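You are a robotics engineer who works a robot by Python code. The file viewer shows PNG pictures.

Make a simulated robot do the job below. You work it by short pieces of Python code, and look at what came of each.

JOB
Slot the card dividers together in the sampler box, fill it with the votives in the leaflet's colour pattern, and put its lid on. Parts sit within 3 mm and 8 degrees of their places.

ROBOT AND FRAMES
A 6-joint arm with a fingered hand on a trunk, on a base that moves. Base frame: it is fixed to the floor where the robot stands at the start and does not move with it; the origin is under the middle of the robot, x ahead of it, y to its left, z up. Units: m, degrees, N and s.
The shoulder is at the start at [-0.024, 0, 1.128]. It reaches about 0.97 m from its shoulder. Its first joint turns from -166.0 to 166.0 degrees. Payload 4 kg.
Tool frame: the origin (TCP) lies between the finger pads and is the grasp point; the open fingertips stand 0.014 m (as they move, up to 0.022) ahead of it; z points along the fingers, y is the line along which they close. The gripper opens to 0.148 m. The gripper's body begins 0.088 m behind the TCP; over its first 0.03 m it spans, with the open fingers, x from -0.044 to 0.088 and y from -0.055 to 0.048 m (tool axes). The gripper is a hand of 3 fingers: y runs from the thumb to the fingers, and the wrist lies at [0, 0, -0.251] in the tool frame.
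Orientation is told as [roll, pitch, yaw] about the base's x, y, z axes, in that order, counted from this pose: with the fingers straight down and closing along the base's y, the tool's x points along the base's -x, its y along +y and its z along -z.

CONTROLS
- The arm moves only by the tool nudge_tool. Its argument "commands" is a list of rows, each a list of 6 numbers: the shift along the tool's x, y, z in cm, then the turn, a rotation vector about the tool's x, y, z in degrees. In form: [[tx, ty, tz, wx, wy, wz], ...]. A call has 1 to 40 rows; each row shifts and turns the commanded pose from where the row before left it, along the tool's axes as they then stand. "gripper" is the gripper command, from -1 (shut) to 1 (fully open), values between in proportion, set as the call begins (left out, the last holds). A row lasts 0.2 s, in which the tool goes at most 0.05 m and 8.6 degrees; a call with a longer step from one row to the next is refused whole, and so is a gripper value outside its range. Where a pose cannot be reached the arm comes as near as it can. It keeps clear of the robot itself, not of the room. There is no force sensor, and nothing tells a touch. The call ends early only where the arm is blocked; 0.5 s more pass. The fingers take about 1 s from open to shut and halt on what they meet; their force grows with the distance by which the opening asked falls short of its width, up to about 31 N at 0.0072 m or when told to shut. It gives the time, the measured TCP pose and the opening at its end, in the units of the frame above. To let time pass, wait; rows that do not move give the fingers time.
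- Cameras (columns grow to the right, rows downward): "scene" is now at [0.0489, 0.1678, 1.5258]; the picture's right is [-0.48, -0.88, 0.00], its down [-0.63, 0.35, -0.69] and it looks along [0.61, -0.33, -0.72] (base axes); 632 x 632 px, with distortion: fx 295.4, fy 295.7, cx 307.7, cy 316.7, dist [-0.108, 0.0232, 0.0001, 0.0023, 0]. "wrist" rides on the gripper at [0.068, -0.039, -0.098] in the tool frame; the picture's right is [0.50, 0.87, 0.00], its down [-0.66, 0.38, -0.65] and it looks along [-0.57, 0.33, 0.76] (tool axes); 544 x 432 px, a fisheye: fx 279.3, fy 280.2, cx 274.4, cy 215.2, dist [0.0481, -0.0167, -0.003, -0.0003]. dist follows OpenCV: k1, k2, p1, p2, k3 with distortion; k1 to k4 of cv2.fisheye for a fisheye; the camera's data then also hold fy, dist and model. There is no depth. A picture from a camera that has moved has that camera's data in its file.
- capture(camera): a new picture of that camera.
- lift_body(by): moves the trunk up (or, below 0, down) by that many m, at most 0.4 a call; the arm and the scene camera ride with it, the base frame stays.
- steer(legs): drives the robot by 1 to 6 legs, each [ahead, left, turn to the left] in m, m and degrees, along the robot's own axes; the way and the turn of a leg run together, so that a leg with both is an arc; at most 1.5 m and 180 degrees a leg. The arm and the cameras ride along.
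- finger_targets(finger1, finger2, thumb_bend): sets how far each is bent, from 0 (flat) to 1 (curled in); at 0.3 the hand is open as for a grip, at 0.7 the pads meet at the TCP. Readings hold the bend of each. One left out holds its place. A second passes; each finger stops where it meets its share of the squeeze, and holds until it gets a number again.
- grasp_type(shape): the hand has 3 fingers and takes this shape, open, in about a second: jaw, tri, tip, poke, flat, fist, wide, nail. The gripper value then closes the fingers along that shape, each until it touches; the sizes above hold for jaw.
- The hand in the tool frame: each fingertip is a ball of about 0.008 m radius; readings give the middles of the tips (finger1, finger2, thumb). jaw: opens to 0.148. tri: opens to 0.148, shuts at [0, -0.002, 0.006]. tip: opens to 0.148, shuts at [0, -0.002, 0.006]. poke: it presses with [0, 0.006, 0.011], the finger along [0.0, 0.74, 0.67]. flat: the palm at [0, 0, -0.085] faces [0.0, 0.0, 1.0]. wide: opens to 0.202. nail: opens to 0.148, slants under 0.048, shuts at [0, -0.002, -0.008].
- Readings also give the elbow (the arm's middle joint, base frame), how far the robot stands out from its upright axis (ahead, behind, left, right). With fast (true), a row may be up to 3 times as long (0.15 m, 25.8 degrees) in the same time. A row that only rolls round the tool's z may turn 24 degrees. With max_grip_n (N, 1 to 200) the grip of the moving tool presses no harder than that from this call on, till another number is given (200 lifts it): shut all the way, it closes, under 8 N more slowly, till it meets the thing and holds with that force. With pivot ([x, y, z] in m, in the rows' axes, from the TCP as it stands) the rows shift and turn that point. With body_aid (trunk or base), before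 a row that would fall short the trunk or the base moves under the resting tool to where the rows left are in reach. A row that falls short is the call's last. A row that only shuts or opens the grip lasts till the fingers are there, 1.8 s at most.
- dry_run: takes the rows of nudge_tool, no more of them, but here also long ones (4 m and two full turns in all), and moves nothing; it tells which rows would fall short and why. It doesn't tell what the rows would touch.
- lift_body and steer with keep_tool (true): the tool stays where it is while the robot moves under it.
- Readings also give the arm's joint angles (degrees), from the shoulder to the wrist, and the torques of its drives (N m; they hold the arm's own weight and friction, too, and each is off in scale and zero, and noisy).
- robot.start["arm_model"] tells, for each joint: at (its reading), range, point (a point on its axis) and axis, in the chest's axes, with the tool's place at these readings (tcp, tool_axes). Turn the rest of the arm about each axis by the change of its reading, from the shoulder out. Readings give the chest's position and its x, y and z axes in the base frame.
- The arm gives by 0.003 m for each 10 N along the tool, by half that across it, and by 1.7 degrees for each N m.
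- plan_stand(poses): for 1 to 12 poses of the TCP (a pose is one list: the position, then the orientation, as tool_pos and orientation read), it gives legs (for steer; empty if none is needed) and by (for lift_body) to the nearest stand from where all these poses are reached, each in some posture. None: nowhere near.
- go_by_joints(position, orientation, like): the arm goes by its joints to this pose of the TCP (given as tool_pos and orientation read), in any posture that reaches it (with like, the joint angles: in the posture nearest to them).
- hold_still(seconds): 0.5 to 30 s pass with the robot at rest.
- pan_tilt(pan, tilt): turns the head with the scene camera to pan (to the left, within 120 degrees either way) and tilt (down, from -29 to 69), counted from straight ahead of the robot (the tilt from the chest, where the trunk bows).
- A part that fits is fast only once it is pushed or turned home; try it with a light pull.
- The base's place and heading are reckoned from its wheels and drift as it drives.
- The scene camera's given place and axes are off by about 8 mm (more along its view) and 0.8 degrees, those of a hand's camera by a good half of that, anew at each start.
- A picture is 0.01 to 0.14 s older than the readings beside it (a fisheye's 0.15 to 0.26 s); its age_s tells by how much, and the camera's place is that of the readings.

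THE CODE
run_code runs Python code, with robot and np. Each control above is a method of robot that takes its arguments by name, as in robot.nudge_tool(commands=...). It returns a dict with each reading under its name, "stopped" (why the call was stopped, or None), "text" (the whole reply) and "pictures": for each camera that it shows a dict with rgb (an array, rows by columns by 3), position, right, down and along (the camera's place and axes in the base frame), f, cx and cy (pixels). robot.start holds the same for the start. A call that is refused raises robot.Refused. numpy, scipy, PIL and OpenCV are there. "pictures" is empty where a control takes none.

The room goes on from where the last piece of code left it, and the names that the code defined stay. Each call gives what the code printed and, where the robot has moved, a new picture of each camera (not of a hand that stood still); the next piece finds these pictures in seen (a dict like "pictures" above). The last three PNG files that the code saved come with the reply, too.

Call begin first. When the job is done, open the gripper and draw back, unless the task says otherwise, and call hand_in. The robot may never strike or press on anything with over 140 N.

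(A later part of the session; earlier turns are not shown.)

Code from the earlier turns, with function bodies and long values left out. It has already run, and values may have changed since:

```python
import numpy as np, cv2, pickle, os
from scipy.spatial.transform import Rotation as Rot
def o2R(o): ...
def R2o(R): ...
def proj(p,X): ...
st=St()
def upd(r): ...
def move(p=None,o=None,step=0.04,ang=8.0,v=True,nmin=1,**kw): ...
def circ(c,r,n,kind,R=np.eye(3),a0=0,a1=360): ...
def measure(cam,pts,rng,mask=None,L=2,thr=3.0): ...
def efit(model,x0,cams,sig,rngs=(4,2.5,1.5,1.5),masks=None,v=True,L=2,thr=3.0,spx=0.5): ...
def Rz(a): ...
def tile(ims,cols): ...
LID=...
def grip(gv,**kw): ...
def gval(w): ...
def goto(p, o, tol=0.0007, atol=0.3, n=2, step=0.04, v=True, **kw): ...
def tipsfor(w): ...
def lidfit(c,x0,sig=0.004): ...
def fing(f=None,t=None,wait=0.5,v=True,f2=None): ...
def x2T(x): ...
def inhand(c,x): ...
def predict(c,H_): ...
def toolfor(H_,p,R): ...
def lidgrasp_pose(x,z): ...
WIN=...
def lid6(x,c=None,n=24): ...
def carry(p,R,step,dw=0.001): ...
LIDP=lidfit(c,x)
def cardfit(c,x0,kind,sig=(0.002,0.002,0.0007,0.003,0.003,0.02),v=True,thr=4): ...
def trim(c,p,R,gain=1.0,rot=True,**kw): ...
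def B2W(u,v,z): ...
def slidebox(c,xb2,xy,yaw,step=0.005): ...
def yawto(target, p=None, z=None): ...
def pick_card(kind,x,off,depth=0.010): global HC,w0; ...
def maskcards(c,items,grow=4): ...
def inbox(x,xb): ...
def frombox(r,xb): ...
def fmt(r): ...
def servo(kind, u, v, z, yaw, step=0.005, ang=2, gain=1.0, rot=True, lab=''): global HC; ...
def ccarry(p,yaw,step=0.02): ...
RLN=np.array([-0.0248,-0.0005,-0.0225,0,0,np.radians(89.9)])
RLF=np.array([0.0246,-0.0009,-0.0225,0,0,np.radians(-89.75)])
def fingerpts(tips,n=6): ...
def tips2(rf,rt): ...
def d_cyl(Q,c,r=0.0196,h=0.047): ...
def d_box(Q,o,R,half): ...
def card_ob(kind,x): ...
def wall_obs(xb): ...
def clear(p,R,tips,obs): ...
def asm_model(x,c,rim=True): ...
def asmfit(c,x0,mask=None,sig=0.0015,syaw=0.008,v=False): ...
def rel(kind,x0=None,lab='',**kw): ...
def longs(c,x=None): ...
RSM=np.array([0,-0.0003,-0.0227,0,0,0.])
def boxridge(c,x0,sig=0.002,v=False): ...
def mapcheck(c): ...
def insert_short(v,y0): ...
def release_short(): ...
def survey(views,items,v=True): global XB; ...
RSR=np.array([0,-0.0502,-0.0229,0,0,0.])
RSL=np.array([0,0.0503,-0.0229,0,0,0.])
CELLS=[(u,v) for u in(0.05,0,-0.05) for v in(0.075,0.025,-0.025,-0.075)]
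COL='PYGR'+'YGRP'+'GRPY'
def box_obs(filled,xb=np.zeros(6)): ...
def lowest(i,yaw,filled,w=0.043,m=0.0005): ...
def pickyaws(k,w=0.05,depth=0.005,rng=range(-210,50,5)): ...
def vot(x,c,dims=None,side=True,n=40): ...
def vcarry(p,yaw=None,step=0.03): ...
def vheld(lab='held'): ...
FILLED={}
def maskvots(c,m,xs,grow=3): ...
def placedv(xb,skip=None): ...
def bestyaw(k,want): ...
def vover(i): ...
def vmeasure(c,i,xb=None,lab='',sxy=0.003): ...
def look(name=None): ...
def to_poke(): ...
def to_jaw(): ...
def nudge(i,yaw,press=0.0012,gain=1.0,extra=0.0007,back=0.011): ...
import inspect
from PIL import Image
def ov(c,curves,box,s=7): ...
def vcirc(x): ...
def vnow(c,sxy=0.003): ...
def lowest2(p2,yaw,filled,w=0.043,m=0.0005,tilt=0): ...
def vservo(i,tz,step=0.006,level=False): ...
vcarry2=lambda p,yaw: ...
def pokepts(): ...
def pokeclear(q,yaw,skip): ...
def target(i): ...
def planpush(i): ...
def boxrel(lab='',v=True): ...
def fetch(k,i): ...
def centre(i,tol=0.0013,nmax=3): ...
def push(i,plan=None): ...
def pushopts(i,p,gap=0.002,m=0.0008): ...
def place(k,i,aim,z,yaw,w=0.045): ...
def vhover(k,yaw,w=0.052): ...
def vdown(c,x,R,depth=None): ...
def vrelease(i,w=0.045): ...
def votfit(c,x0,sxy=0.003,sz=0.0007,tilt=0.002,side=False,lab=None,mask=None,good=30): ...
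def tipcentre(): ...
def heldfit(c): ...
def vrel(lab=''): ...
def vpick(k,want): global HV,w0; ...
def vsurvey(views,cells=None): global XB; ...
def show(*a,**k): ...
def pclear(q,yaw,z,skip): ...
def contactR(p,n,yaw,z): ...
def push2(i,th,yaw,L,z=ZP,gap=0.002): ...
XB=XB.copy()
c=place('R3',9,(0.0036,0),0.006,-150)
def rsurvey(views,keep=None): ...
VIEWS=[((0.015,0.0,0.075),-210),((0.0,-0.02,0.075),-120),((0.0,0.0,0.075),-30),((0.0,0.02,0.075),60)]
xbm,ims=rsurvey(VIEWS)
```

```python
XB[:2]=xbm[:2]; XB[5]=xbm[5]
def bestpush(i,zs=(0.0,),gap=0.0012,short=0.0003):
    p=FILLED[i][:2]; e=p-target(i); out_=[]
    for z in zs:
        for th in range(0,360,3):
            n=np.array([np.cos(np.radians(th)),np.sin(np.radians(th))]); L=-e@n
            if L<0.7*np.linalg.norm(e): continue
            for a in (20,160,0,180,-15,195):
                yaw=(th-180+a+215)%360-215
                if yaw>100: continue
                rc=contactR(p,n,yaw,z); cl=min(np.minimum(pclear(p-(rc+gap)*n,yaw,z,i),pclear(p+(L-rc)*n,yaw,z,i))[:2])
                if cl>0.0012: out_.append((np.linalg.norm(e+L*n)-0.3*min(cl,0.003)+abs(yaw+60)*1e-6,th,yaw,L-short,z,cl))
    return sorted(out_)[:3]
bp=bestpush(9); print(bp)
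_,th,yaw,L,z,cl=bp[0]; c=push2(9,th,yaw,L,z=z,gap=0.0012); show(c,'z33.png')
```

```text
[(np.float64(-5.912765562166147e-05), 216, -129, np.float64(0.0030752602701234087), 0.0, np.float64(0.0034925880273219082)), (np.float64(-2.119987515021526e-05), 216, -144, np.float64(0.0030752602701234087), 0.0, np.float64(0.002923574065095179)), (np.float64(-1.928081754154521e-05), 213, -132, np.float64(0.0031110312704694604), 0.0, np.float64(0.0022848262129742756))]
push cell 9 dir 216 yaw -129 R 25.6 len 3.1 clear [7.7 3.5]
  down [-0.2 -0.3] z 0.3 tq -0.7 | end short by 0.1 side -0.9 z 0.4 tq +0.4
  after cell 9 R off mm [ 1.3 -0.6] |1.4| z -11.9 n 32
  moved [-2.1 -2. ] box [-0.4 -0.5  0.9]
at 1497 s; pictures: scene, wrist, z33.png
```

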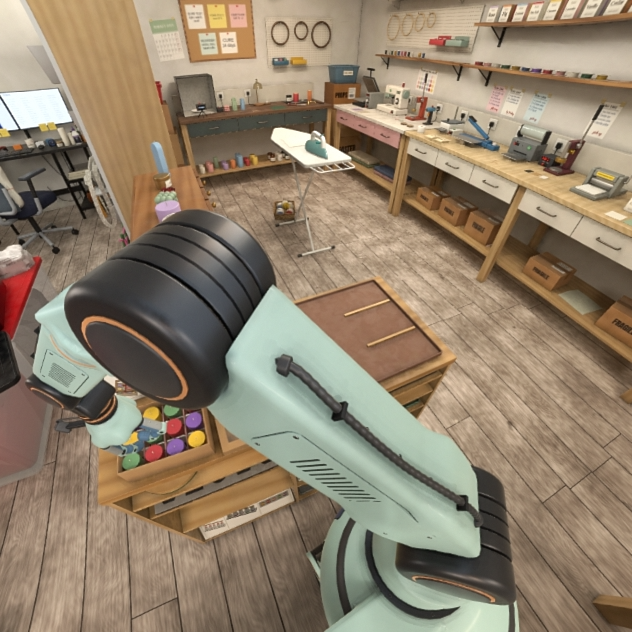

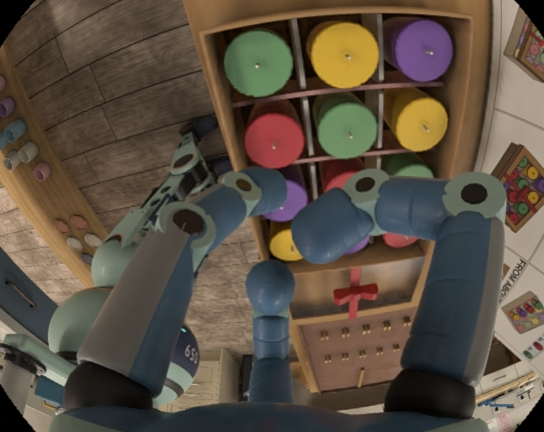

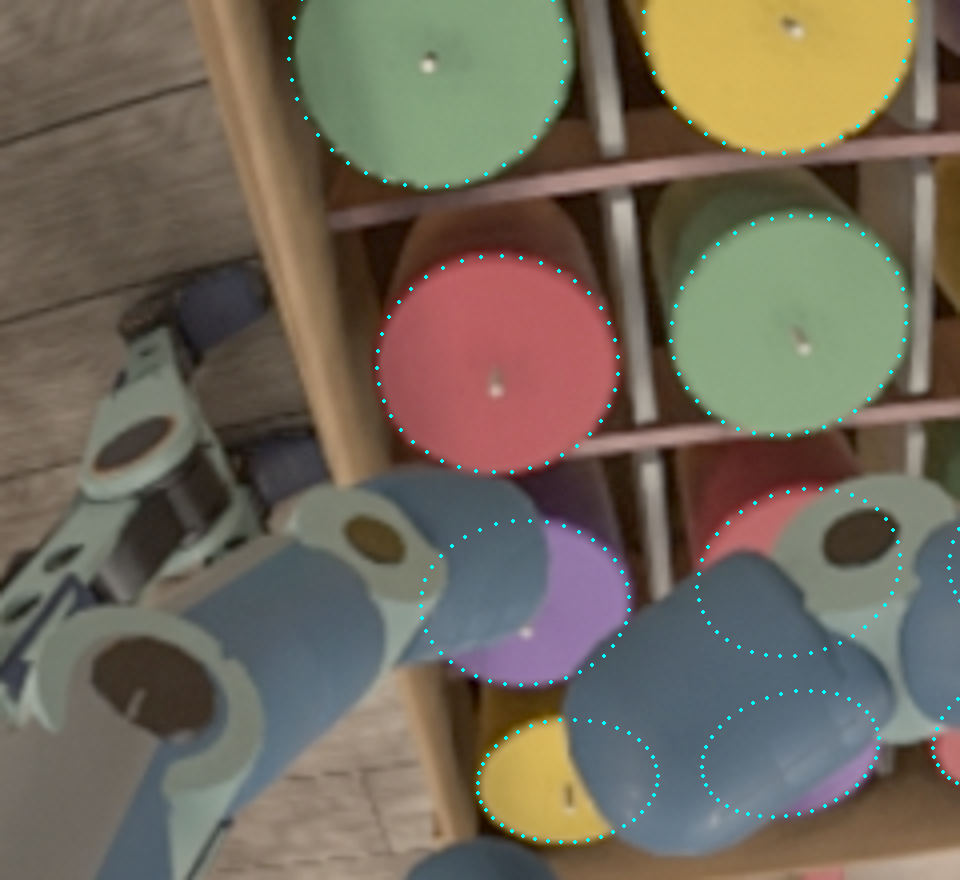

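```python
to_jaw(); grip(1.0)
xbm,ims=rsurvey(VIEWS); print(xbm-XB); XB[:2]=xbm[:2]; XB[5]=xbm[5]
Image.fromarray(np.vstack([np.hstack(ims[:2]),np.hstack(ims[2:])])).save('z34.png')
for nm,(k,r0) in dict(LN=('L',RLN),LF=('L',RLF),SM=('S',RSM),SR=('S',RSR),SL=('S',RSL)).items():
    print(nm,'was',fmt(r0))
    for c in st.cams:
        xb=boxridge(c,XB); cc=dict(c); cc['mask']=maskvots(c,c['mask'],placedv(xb),2)
        try: x=cardfit(cc,frombox(r0,xb),k,sig=(0.001,0.001,0.001,0.005,0.005,0.01),v=False); print('    ',fmt(inbox(x,xb)))
        except Exception as e: print('    fail',e)
```

```text
view -210 rim d [-1.1 -0.5 -0.4] 0.15 | grid d [-0.7 -0.2 -0.1] 0.17 n 202
view -120 rim d [-0.1 -0.1  0.7] -0.18 | grid d [-0.2  0.4  0.9] 0.08 n 260
view -30 rim d [-0.1 -0.2 -0.6] -0.04 | grid d [-0.5  0.5 -1. ] -0.11 n 252
view 60 rim d [-0.8  0.1  0.7] -0.01 | grid d [-0.9  0.5  0.5] -0.14 n 272
cell 0 P off [-0.6  0.7] |0.9| z -11.7 spread [1.1 0.2] 3
cell 1 Y off [1.6 0.3] |1.6| z -11.6 spread [0.9 0.3] 4
cell 2 G off [-0.5 -0.2] |0.6| z -11.7 spread [1.  0.1] 4
cell 3 R off [ 1.5 -0.3] |1.5| z -11.9 spread [0.4 0.1] 3
cell 4 Y off [-0.6 -0.9] |1.1| z -11.5 spread [1.2 0.5] 3
cell 5 G off [-0.9 -0. ] |0.9| z -11.6 spread [1.3 0.3] 4
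cell 6 R off [ 0.4 -0.3] |0.5| z -11.7 spread [1.  0.2] 4
cell 7 P off [-0.5  0.8] |0.9| z -11.7 spread [1.  0.2] 3
cell 8 G off [-0.6  0.6] |0.9| z -11.7 spread [0.9 0.4] 3
cell 9 R off [ 0.7 -0.7] |1.0| z -11.8 spread [0.8 0.3] 4
cell 10 P off [-1.3  0.3] |1.4| z -11.8 spread [0.6 0.4] 4
cell 11 Y off [0.9 0.9] |1.3| z -11.6 spread [0.7 0.5] 3
[-0.0005 -0.0002  0.0001 -0.     -0.0001 -0.0003]
LN was u -24.9 v 0.3 z -23.2 tilt 0.0 0.0 yaw 90.30
     u -25.9 v 0.9 z -24.4 tilt -0.0 -0.0 yaw 90.63
     u -25.3 v -0.4 z -24.5 tilt 0.2 -0.1 yaw 90.63
     u -25.5 v 0.6 z -24.3 tilt -0.1 -0.0 yaw 90.66
     u -25.3 v 0.9 z -24.3 tilt -0.1 -0.2 yaw 90.64
LF was u 25.4 v 0.2 z -23.2 tilt 0.0 0.0 yaw -89.80
     u 24.8 v 0.4 z -24.4 tilt -0.1 -0.0 yaw -89.67
     u 25.3 v 0.2 z -23.9 tilt 0.1 0.2 yaw -89.63
     u 25.3 v 0.1 z -24.4 tilt 0.0 -0.0 yaw -89.59
     u 25.4 v 0.3 z -24.0 tilt -0.1 0.1 yaw -89.77
SM was u 0.5 v 0.1 z -23.4 tilt 0.0 0.0 yaw 0.00
     u 2.4 v 0.9 z -22.4 tilt -0.0 0.1 yaw -0.43
     u 0.2 v -0.0 z -25.3 tilt 0.1 0.0 yaw -0.31
     u 0.4 v 0.8 z -25.2 tilt -0.0 0.3 yaw -0.50
     u 0.3 v 1.4 z -25.2 tilt -0.1 0.0 yaw -0.37
SR was u 0.6 v -49.9 z -23.4 tilt 0.0 0.0 yaw 0.00
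     u 1.0 v -49.8 z -23.6 tilt -0.2 -0.1 yaw -1.06
     u 0.4 v -51.0 z -25.3 tilt -0.1 -0.1 yaw -0.57
     u -0.4 v -50.1 z -24.5 tilt -0.0 0.2 yaw -1.01
     u 0.5 v -49.5 z -25.6 tilt 0.0 0.0 yaw -0.87
SL was u 0.4 v 49.9 z -23.4 tilt 0.0 0.0 yaw -0.30
     u 0.7 v 50.8 z -23.2 tilt -0.0 0.0 yaw 0.21
     u -0.4 v 50.2 z -25.5 tilt -0.0 0.0 yaw 0.54
     u -0.6 v 50.7 z -23.6 tilt 0.0 0.1 yaw 0.38
     u -0.0 v 51.7 z -25.1 tilt 0.1 -0.1 yaw 0.43
at 1514 s; pictures: scene, wrist, z34.png
```

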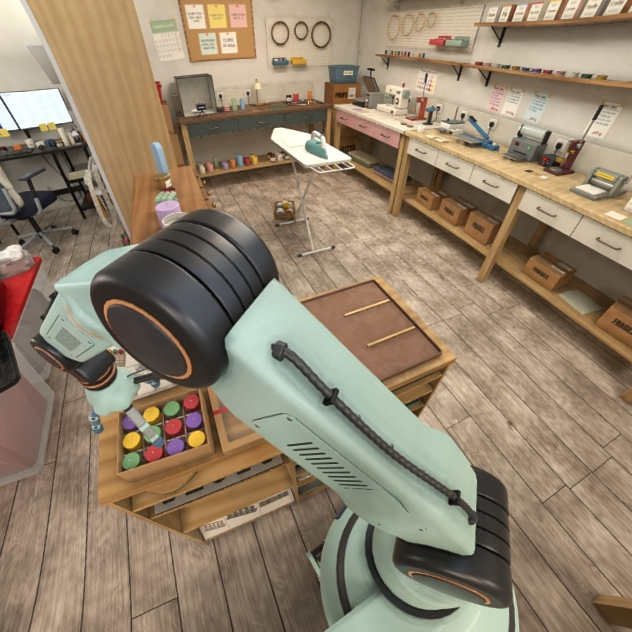

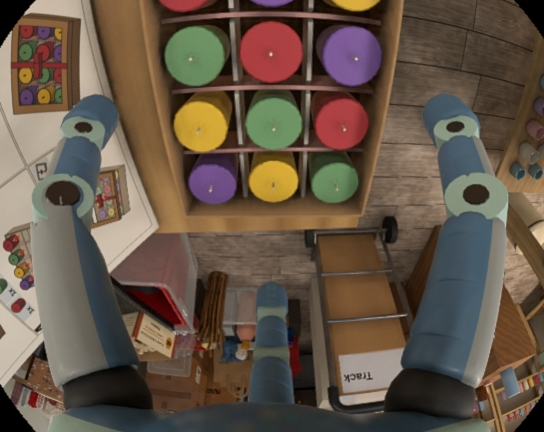

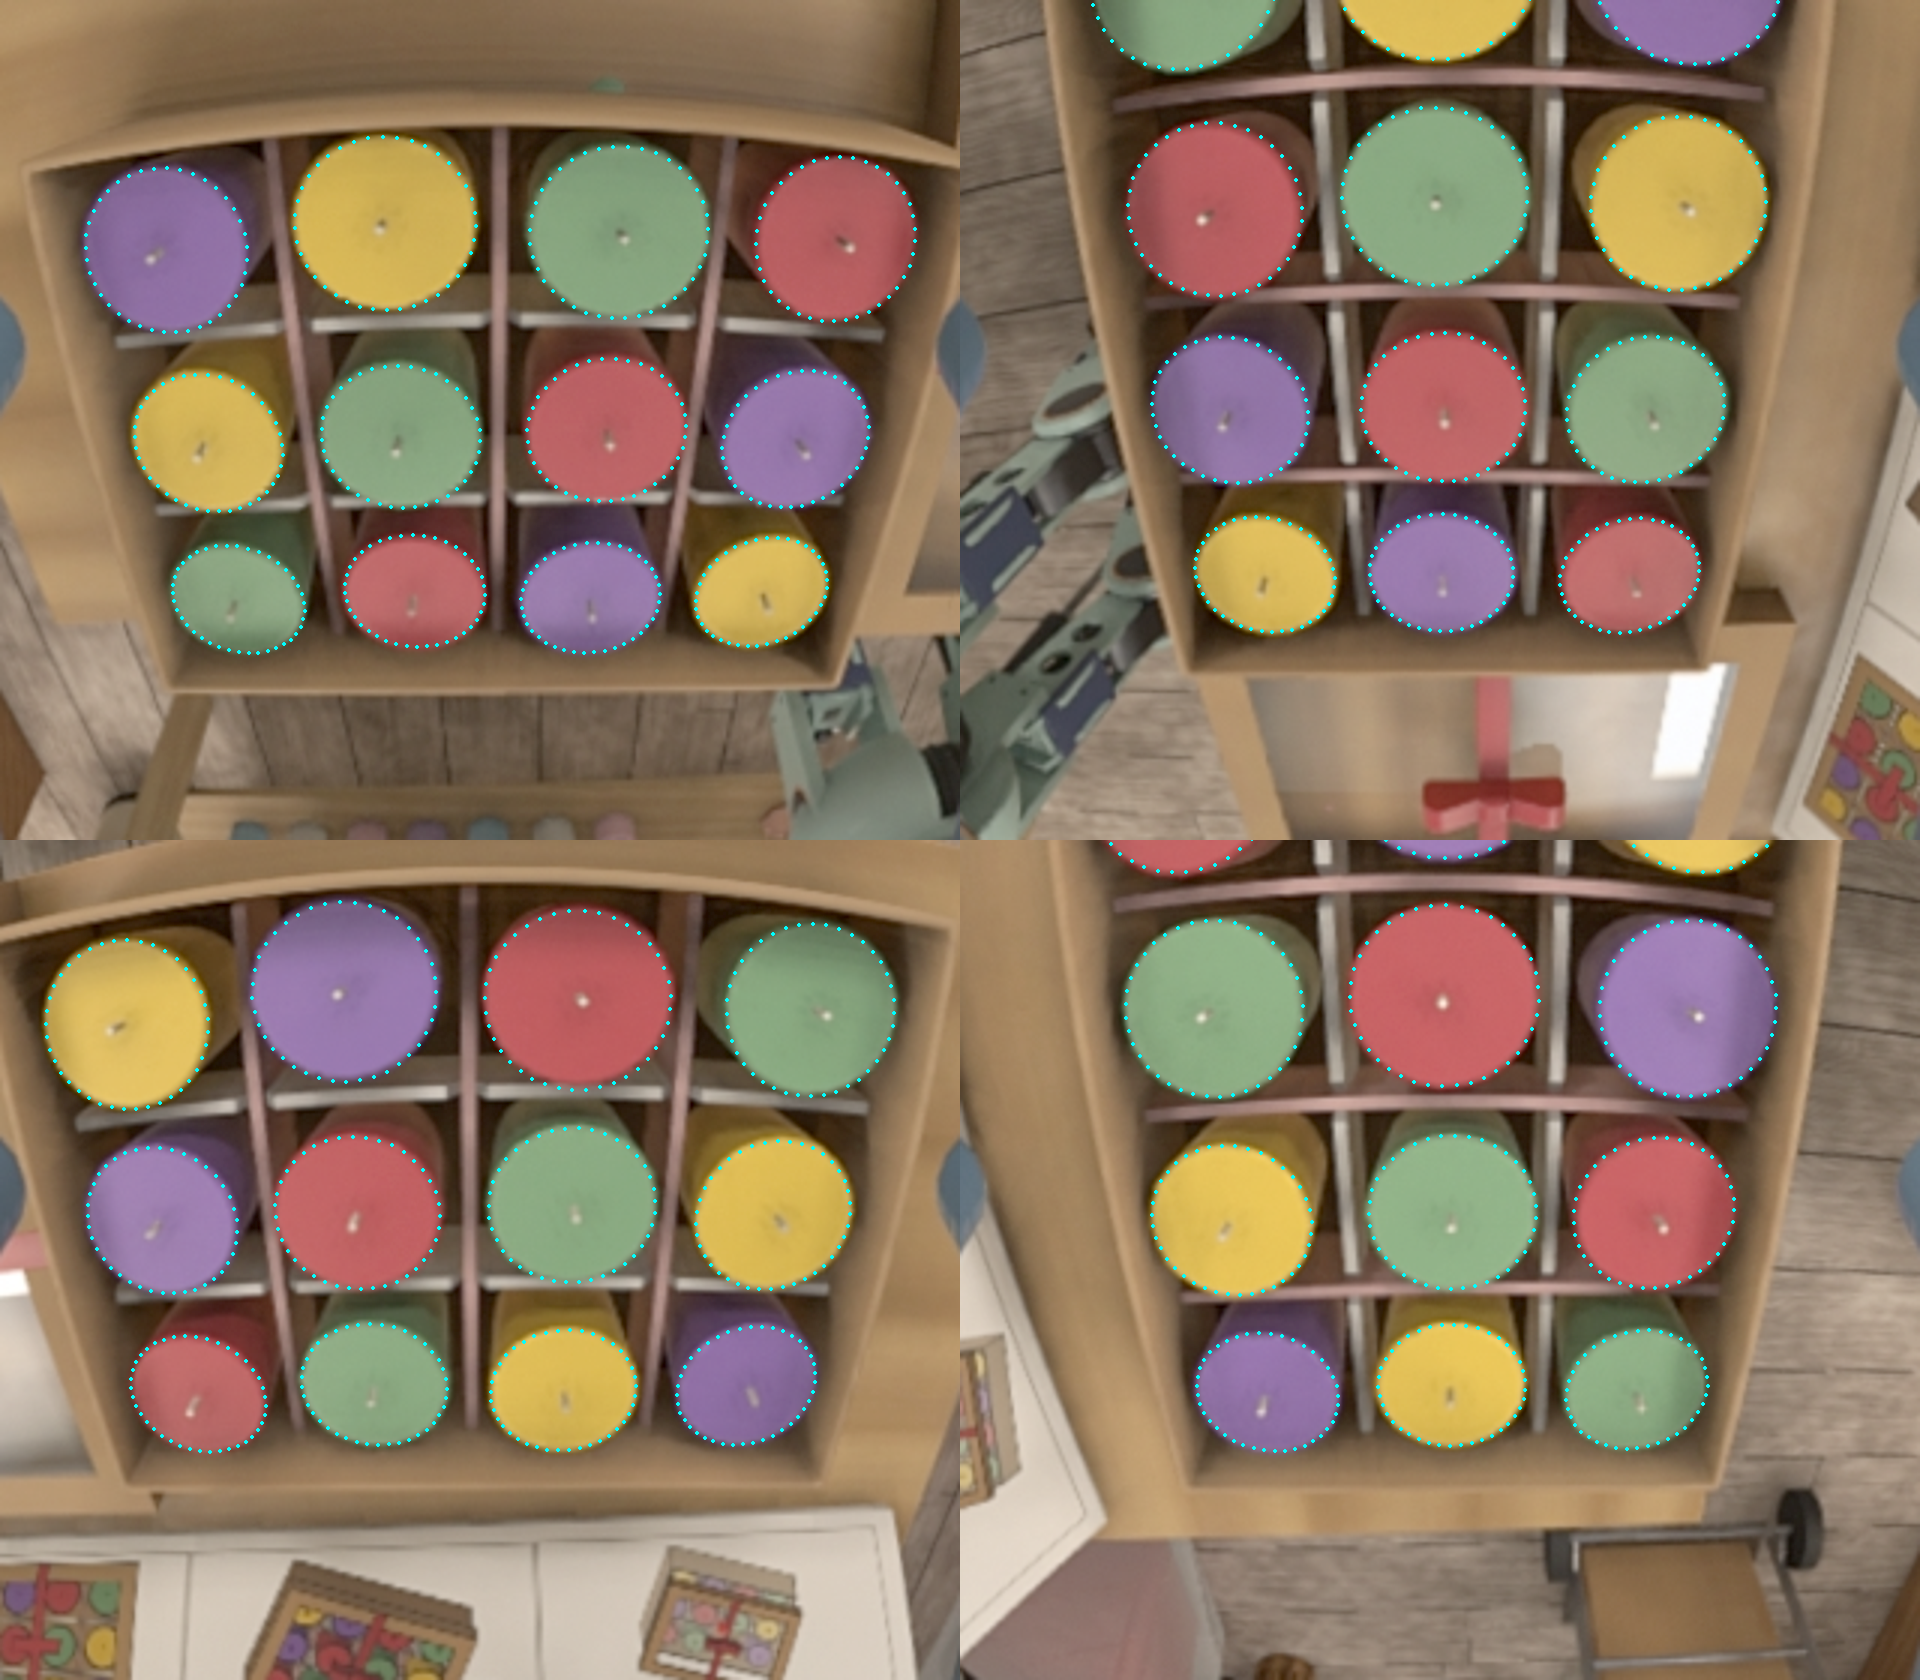

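```python
print(LIDP,LID)
yawto(-5.5,[0.45,0.0,1.0]); move([0.462,-0.014,0.96],None,v=False); upd(robot.hold_still(seconds=0.5)); c=look()
xl=lidfit(c,LIDP); print(xl)
ov(c,[([p[0] for p in lid6(xl,c)],(0,255,255))],(60,0,500,330),3).save('z35.png')
```

```text
[ 0.4618 -0.013   0.8798 -0.0064 -0.0024 -0.0955] [ 0.5304 -0.503  -0.0746  0.894   0.1055  0.0807]
n 153 med 0.2 x [ 0.4613 -0.0143  0.8798 -0.0046 -0.0038 -0.0981] sd*1000 [0.09 0.08 0.12 2.41 1.82 1.04]
  lid [ 0.4613 -0.0143  0.8798] [-0.26 -0.22 -5.62]
[ 0.4613 -0.0143  0.8798 -0.0046 -0.0038 -0.0981]
at 1517 s; pictures: scene, wrist, z35.png
```

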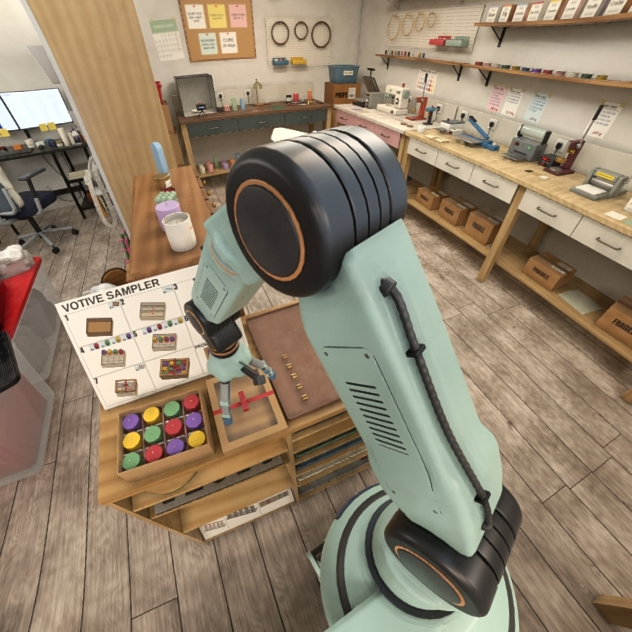

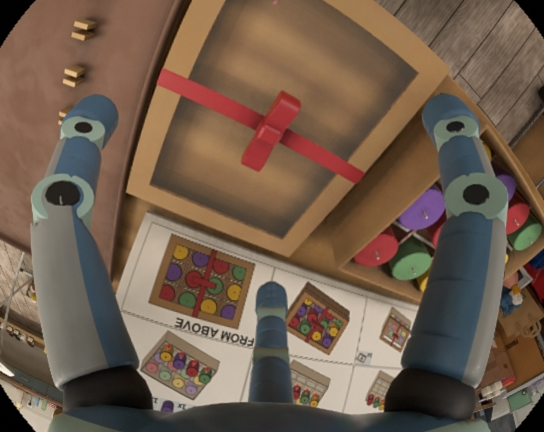

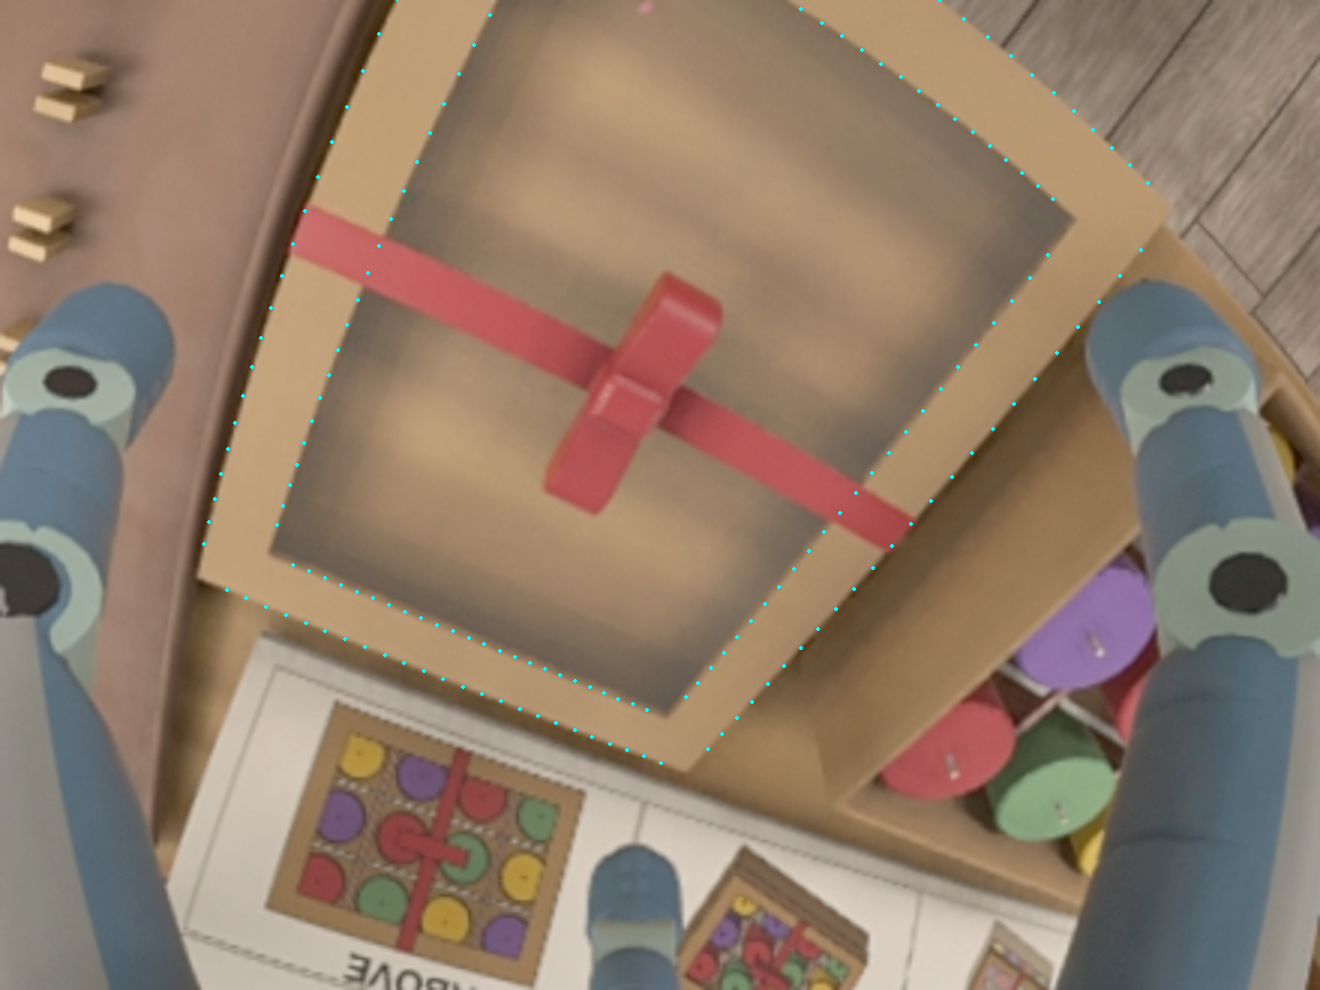

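```python
grip(gval(0.05),max_grip_n=200); fing(0.031,0.024)
p_,R_=lidgrasp_pose(xl,xl[2]+0.04); c=goto(p_,R_,n=1,v=False); xl=lidfit(c,xl,sig=0.002)
p_,R_=lidgrasp_pose(xl,0.8798+0.021); trim(c,p_,R_,step=0.007); c=look(); xl=lidfit(c,xl,sig=0.001); t0=st.r['joint torques'][1]
for k in range(3):
    p_,R_=lidgrasp_pose(xl,xl[2]+0.0163); trim(c,p_,R_,step=0.003,rot=(k==0)); c=look(); xl=lidfit(c,xl,sig=0.001)
    H_=inhand(c,xl); print('lid in tool',(H_[0]*1e3).round(1),'yaw d',round(np.degrees(xl[5])-R2o(c['TR'])[2],2),'tq %+.1f'%(st.r['joint torques'][1]-t0))
    if abs(H_[0][2]-0.0163)<0.0006 and abs(H_[0][0])<0.001 and abs(H_[0][1]+0.001)<0.0008: break
print(st.r['fingertips'])
```

```text
tips [[0.0271, 0.0161, 0.0061], [-0.027, 0.0159, 0.0053], [0.0001, -0.025, 0.0061]] w 0.0344
n 110 med 0.21 x [ 0.4611 -0.0148  0.8804 -0.0077 -0.002  -0.1   ] sd*1000 [0.09 0.1  0.12 2.94 1.79 1.28]
  lid [ 0.4611 -0.0148  0.8804] [-0.44 -0.11 -5.73]
n 102 med 0.26 x [ 0.461  -0.0139  0.8806 -0.0054 -0.0028 -0.1001] sd*1000 [0.09 0.11 0.1  2.72 1.64 1.38]
  lid [ 0.461  -0.0139  0.8806] [-0.31 -0.16 -5.74]
n 101 med 0.29 x [ 0.4611 -0.0145  0.8805 -0.0056 -0.0046 -0.1013] sd*1000 [0.09 0.12 0.1  2.84 1.78 1.44]
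  lid [ 0.4611 -0.0145  0.8805] [-0.32 -0.26 -5.8 ]
lid in tool [ 0.4 -1.7 16. ] yaw d -0.08 tq -0.6
[[0.0271, 0.0161, 0.0061], [-0.0278, 0.016, 0.0058], [0.0001, -0.025, 0.0061]]
at 1526 s; pictures: scene, wrist
```

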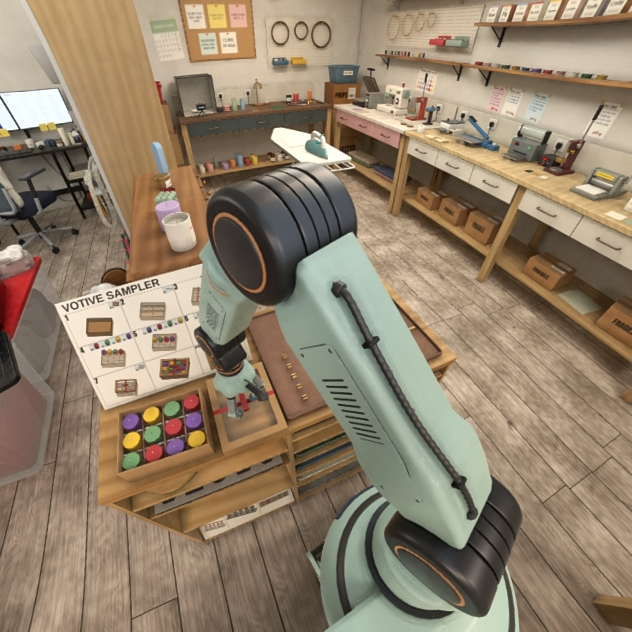

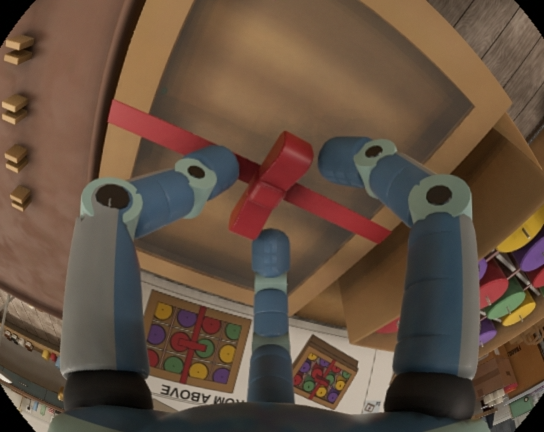

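```python
fing(0.0228,0.018); fing(None,0.008,wait=1); w0=st.w
def lidrel(c,x):
    H=inhand(c,x); Rr=np.diag([-1.,1,-1])@H[1]; print('   in hand mm',(H[0]*1e3).round(1),'rot deg',np.degrees(Rot.from_matrix(Rr).as_rotvec()).round(1),'w',st.w); return H
c=look(); xl=lidfit(c,xl,sig=0.0015); HL=lidrel(c,xl)
for k in range(2):
    move(st.cp+[0,0,0.005],None,step=0.0025,v=False); upd(robot.hold_still(seconds=0.7)); c=look(); xl=lidfit(c,predict(c,HL),sig=0.002); HL=lidrel(c,xl)
ov(c,[([p[0] for p in lid6(xl,c)],(0,255,255))],(40,0,530,360),3).save('z36.png')
```

```text
tips [[0.0198, 0.0117, 0.0055], [-0.0199, 0.0121, 0.0061], [-0.0004, -0.0185, 0.0056]] w 0.0213
tips [[0.0198, 0.0117, 0.0055], [-0.0199, 0.0121, 0.0061], [-0.0009, -0.0125, 0.0067]] w 0.0168
n 105 med 0.3 x [ 0.4614 -0.0125  0.8805 -0.0062 -0.003  -0.1023] sd*1000 [0.09 0.11 0.11 2.98 1.66 1.31]
  lid [ 0.4614 -0.0125  0.8805] [-0.36 -0.17 -5.86]
   in hand mm [ 0.5  0.3 16.3] rot deg [-0.2 -0.3 -0.1] w 0.0168
n 106 med 0.31 x [ 0.4618 -0.0127  0.8848  0.0142 -0.0034 -0.1046] sd*1000 [0.09 0.12 0.12 3.05 1.61 1.28]
  lid [ 0.4618 -0.0127  0.8848] [ 0.81 -0.19 -5.99]
   in hand mm [ 0.4  0.  16.2] rot deg [ 0.9 -0.2 -0.2] w 0.0168
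n 104 med 0.24 x [ 0.4611 -0.0133  0.8909  0.0119 -0.0065 -0.1073] sd*1000 [0.09 0.12 0.11 3.01 1.59 1.29]
  lid [ 0.4611 -0.0133  0.8909] [ 0.68 -0.37 -6.15]
   in hand mm [ 0.6  0.1 16.1] rot deg [ 0.8 -0.4 -0.4] w 0.0168
at 1533 s; pictures: scene, wrist, z36.png
```

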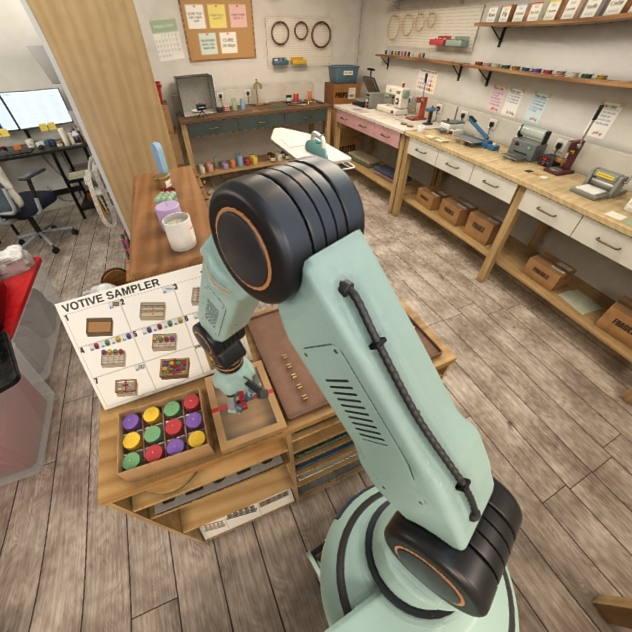

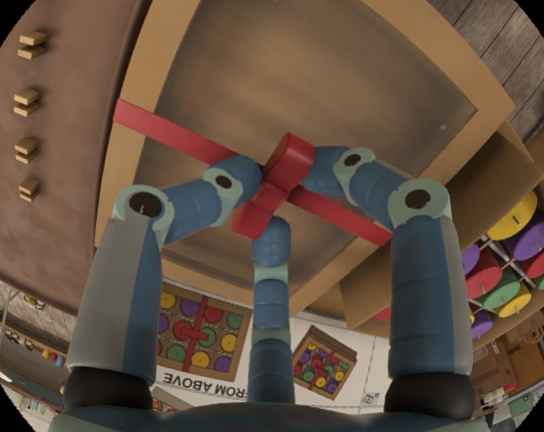

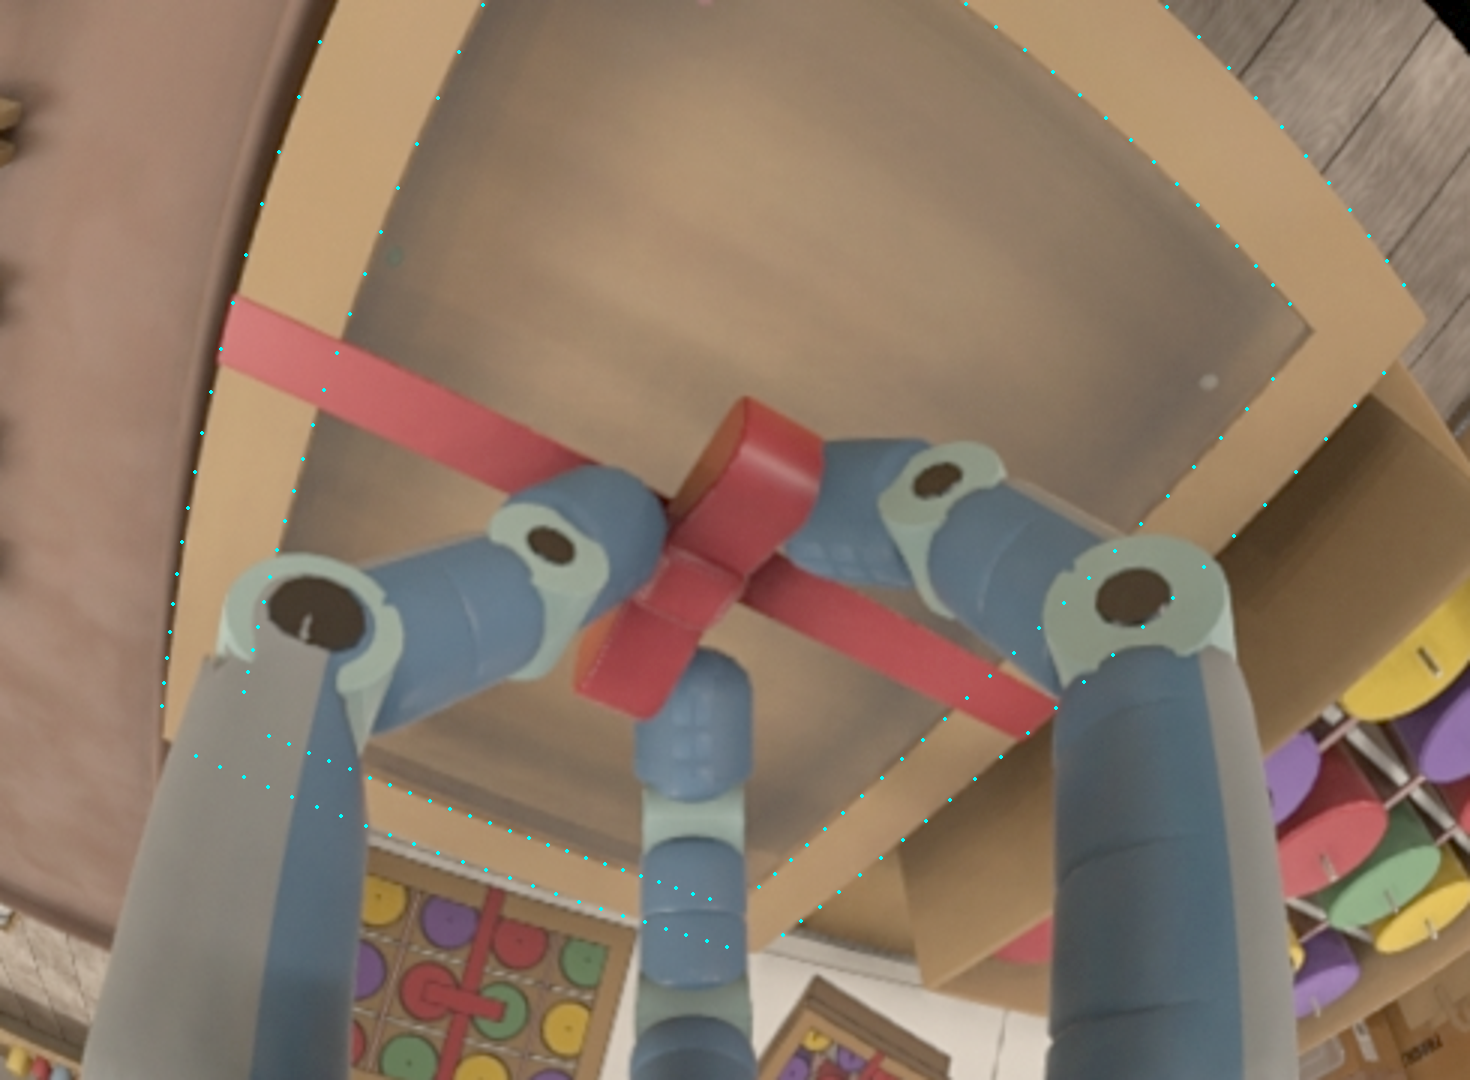

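```python
_efit=efit
def lidq(c,x0,sig=0.002):
    x=efit(lid6,x0,[c],[sig]*3+[0.04]*3,thr=8,rngs=(7,5,3,2,1.5),v=False); st.nl=len(measure(c,lid6(x,c),1.5,c['mask'],2,8)); return x
def lcheck(lab=''):
    global HL,xl
    upd(robot.hold_still(seconds=0.5)); c=look(); xl=lidq(c,predict(c,HL)); H=inhand(c,xl); Rr=np.diag([-1.,1,-1])@H[1]
    print(lab,'lid',xl[:3],np.degrees(xl[3:]).round(2),'in hand',(H[0]*1e3).round(1),np.degrees(Rot.from_matrix(Rr).as_rotvec()).round(1),'n',st.nl,'w',st.w,'tq',st.r['joint torques'][1])
    d=np.linalg.norm(H[0]-HL[0]); HL=H
    if st.nl<50 or d>0.0015: raise RuntimeError('lid moved in the hand')
    return c
p0=st.cp.copy()
for dz in (0.012,0,0.012,0): carry(p0+[0,0,dz],None,0.012,dw=0.0015)
lcheck('jog')
carry(p0+[0,0,0.03],None,0.008,dw=0.0015); lcheck('up')
carry(p0+[0,0,0.068],None,0.008,dw=0.0015); c=lcheck('up')
```

```text
jog lid [ 0.4617 -0.0126  0.8914] [ 0.65 -0.34 -6.15] in hand [ 0.6  0.1 16.1] [ 0.8 -0.4 -0.4] n 102 w 0.0168 tq -19.57
up lid [ 0.4621 -0.0135  0.9206] [ 1.03  0.05 -5.77] in hand [-0.1 -0.1 16.2] [ 1.1 -0.  -0. ] n 107 w 0.0168 tq -18.97
up lid [ 0.4622 -0.0134  0.9586] [ 1.03  0.   -5.77] in hand [-0.1 -0.1 16.3] [ 1.1 -0.  -0. ] n 105 w 0.0168 tq -17.83
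at 1539 s; pictures: scene, wrist
```

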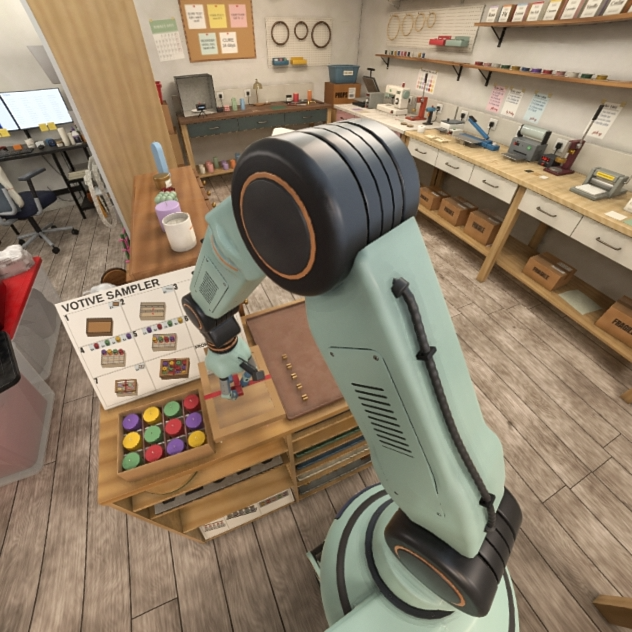

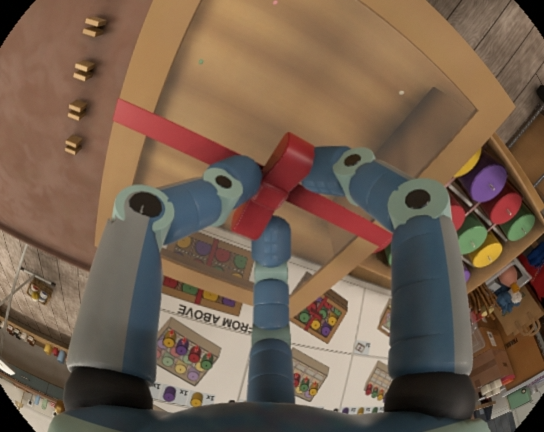

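```python
z_=st.cp[2]+0.002
carry([0.465,0.09,z_],None,0.012,dw=0.0015); lcheck('half')
carry([XB[0],XB[1],z_],None,0.012,dw=0.0015); lcheck('over')
for yw in (-36,-66,np.degrees(XB[5])-90):
    carry([XB[0],XB[1],z_],o2R([0,0,yw]),0.012,dw=0.0015); st.yaw=yw; c=lcheck('turn')
print(XB)
ov(c,[([p[0] for p in lid6(xl,c)],(0,255,255))]+[(vcirc(x)[:40],(255,255,0)) for x in placedv(XB)],(40,0,530,360),3).save('z37.png')
```

```text
half lid [0.465  0.0919 0.9604] [ 0.6  -0.19 -6.05] in hand [ 0.5  0.6 16.3] [ 0.7 -0.3 -0.3] n 94 w 0.0168 tq -20.53
over lid [0.4662 0.1843 0.9607] [ 1.1  -0.25 -6.21] in hand [ 0.6  0.1 16.3] [ 1.2 -0.3 -0.4] n 101 w 0.0168 tq -22.77
turn lid [0.4662 0.1849 0.9605] [  0.87  -0.93 -36.63] in hand [ 0.6  0.1 16.3] [ 1.4 -0.4 -0.5] n 89 w 0.0168 tq -22.43
turn lid [0.4664 0.1851 0.9602] [  0.47  -1.43 -66.29] in hand [ 0.4 -0.1 16.3] [ 1.6 -0.3 -0.4] n 100 w 0.0167 tq -22.51
turn lid [0.4668 0.1845 0.9612] [ -0.66  -1.76 -97.72] in hand [ 0.3 -0.1 16.2] [ 1.6 -0.2 -0.4] n 103 w 0.0167 tq -22.24
[ 0.4679  0.184   0.9199  0.      0.     -0.1264]
at 1551 s; pictures: scene, wrist, z37.png
```

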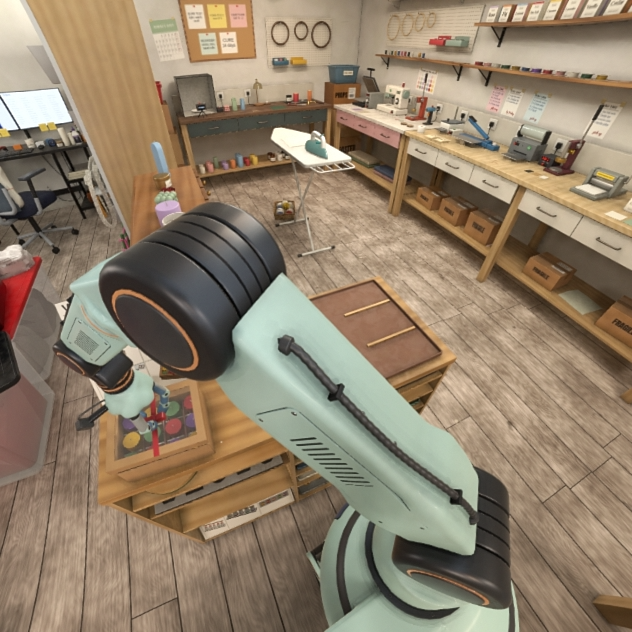

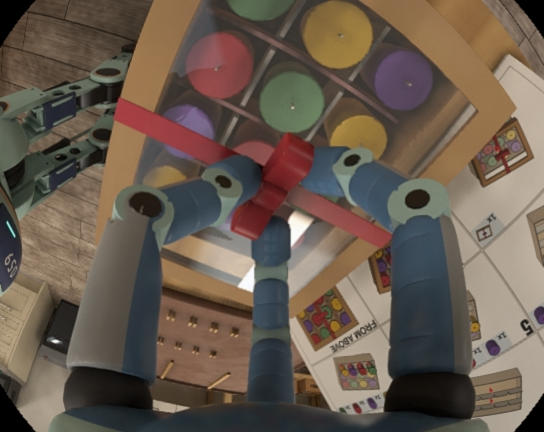

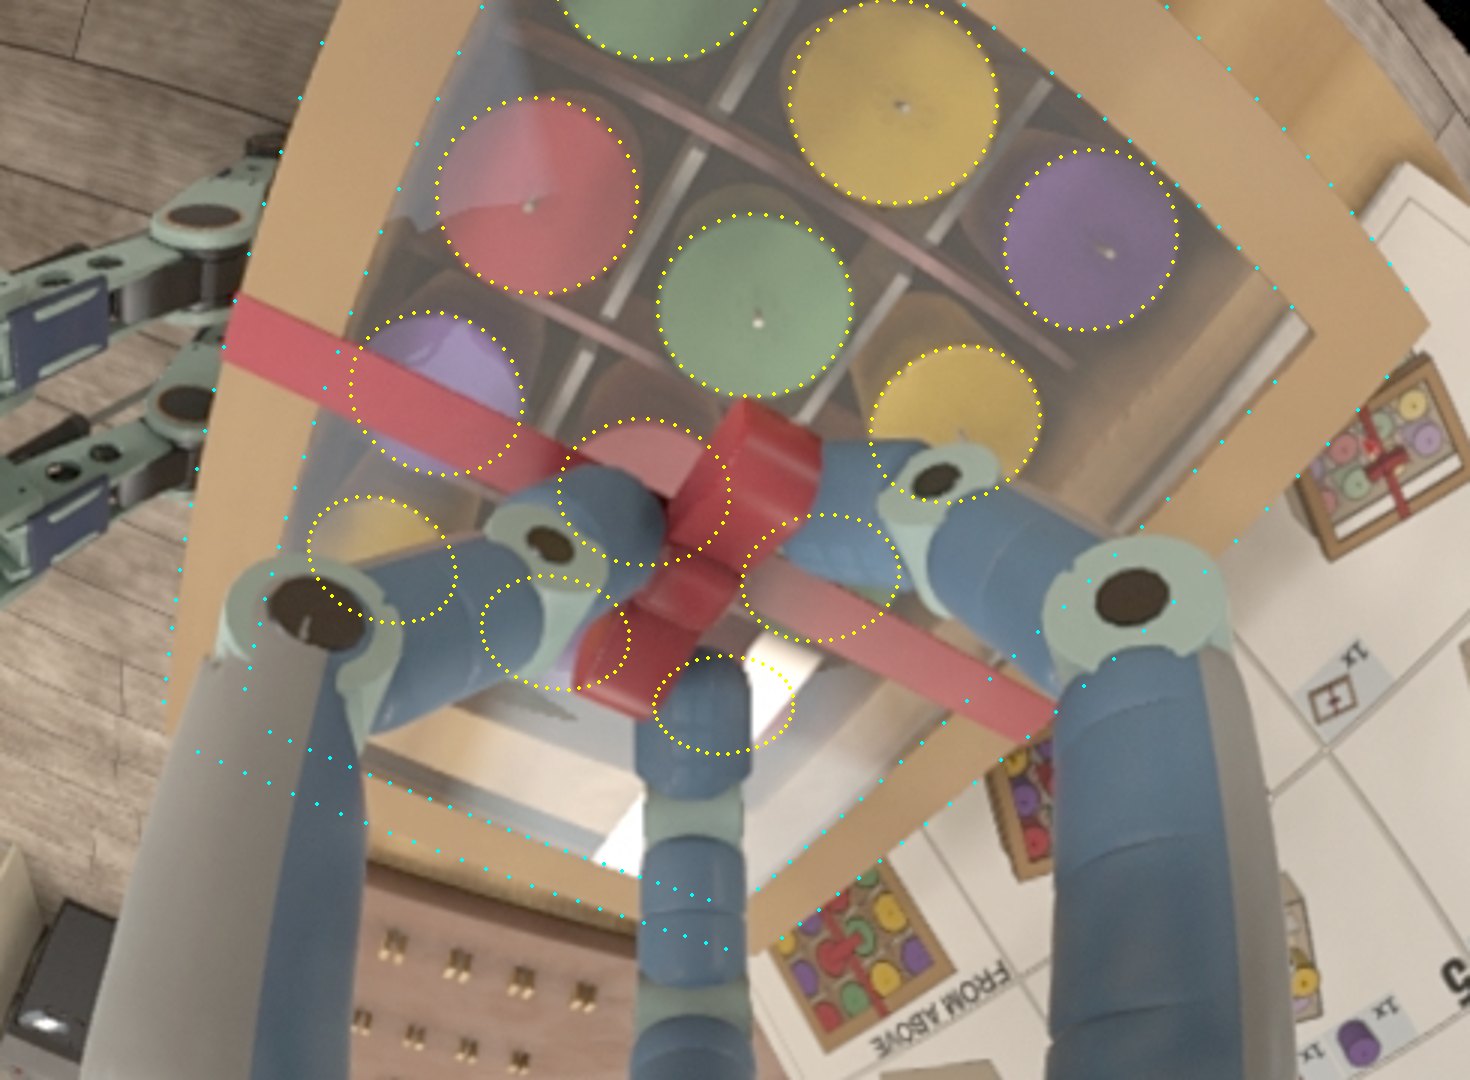

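```python
def vmodel(x,c):
    o,R=x2T(x); pts=[]
    for i,r in FILLED.items(): pts+=circ(o+R@np.r_[r[:2],-0.0117],0.0195,40,'e',R)
    return pts
def winmask(c,xl):
    o,R=x2T(xl); m=np.zeros_like(c['mask'])
    def poly(a0,a1,b0,b1,z=0):
        K_=np.array([[a0,b0,z],[a1,b0,z],[a1,b1,z],[a0,b1,z]]); P=np.concatenate([K_[i]+(K_[(i+1)%4]-K_[i])*np.linspace(0,1,20)[:,None] for i in range(4)])
        return proj(c,o+P@R.T).round().astype(np.int32)
    cv2.fillPoly(m,[poly(-WIN[1]+0.003,WIN[1]-0.003,-WIN[2]+0.003,WIN[2]-0.003)],255)
    cv2.fillPoly(m,[poly(-0.009,0.009,-0.085,0.085)],0); cv2.fillPoly(m,[poly(-0.032,0.032,-0.01,0.01)],0); cv2.fillPoly(m,[poly(-0.032,0.032,-0.01,0.01,0.016)],0)
    return np.where((m>0)&(c['mask']>0),255,0).astype(c['mask'].dtype)
def lidq(c,x0,sig=0.002):
    mod=lambda x,c:lid6(x,c,60)
    x=efit(mod,x0,[c],[sig]*3+[0.04]*3,thr=8,rngs=(7,5,3,2,1.5,1.5),v=False); st.nl=len(measure(c,mod(x,c),1.5,c['mask'],2,8)); return x
def lrel(lab=''):
    global HL,xl
    c=look(); xl=lidq(c,predict(c,HL)); HL=inhand(c,xl); cc=dict(c); cc['mask']=winmask(c,xl)
    xb=efit(vmodel,XB,[cc],[0.0015,0.0015,0.0008,0.003,0.003,0.008],rngs=(4,2.5,1.5,1.5),L=1,thr=4,v=False); nb=len(measure(cc,vmodel(xb,cc),1.5,cc['mask'],1,4)); st.xb=xb
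    r=inbox(xl,xb); Rr=np.diag([-1.,1,-1])@HL[1]
    print(lab,'lid u %.1f v %.1f z %.1f tilt %.2f %.2f yaw %.2f'%(*(r[:3]*1e3),*np.degrees(r[3:5]),np.degrees(r[5])+90),'| hand',(HL[0]*1e3).round(1),np.degrees(Rot.from_matrix(Rr).as_rotvec()).round(1),'| box d',((xb-XB)[:3]*1e3).round(1),np.degrees((xb-XB)[3:]).round(2),'n',st.nl,nb,'w',st.w,'tq',st.r['joint torques'][1])
    return c,r
def lservo(z,step=0.004,rot=True):
    c=st.c; xb=st.xb; tp,tR=toolfor(HL,xb[:3]+[0,0,z],Rz(xb[5]-np.pi/2)); 
    if not rot: tp=xb[:3]+[0,0,z]-c['TR']@HL[0]
    trim(c,tp,tR,rot=rot,step=step,ang=2); return lrel()
c,r=lrel('now'); c,r=lservo(0.034); c,r=lservo(0.030); c,r=lservo(0.027)
ov(c,[([p[0] for p in lid6(xl,c)],(0,255,255)),([p[0] for p in vmodel(st.xb,c)],(255,255,0))],(40,0,530,360),3).save('z38.png')
```

```text
now lid u -1.8 v 0.8 z 41.4 tilt -0.54 -1.98 yaw -0.63 | hand [ 0.4 -0.1 16.4] [ 1.8 -0.2 -0.4] | box d [ 0.5 -0.4 -0.2] [ 0.06 -0.    0.12] n 261 220 w 0.0167 tq -22.24
 lid u 0.4 v -0.0 z 33.0 tilt 0.59 -0.15 yaw -0.22 | hand [ 0.3 -0.2 16.5] [ 1.9 -0.2 -0.4] | box d [ 0.8 -0.4  0.4] [-0.17  0.02  0.08] n 251 217 w 0.0167 tq -22.92
 lid u -0.6 v -0.0 z 29.8 tilt 0.11 0.12 yaw 0.36 | hand [ 0.2 -0.2 16.5] [ 1.8 -0.1 -0.3] | box d [0.7 0.2 0.3] [-0.1  -0.05  0.08] n 241 213 w 0.0167 tq -23.11
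 lid u 0.2 v -0.4 z 27.3 tilt 0.14 -0.19 yaw -0.13 | hand [ 0.1 -0.3 16.6] [ 2.1 -0.2 -0.3] | box d [ 0.7 -0.  -0.1] [-0.18 -0.01  0.12] n 250 211 w 0.0167 tq -23.1
at 1555 s; pictures: scene, wrist, z38.png
```

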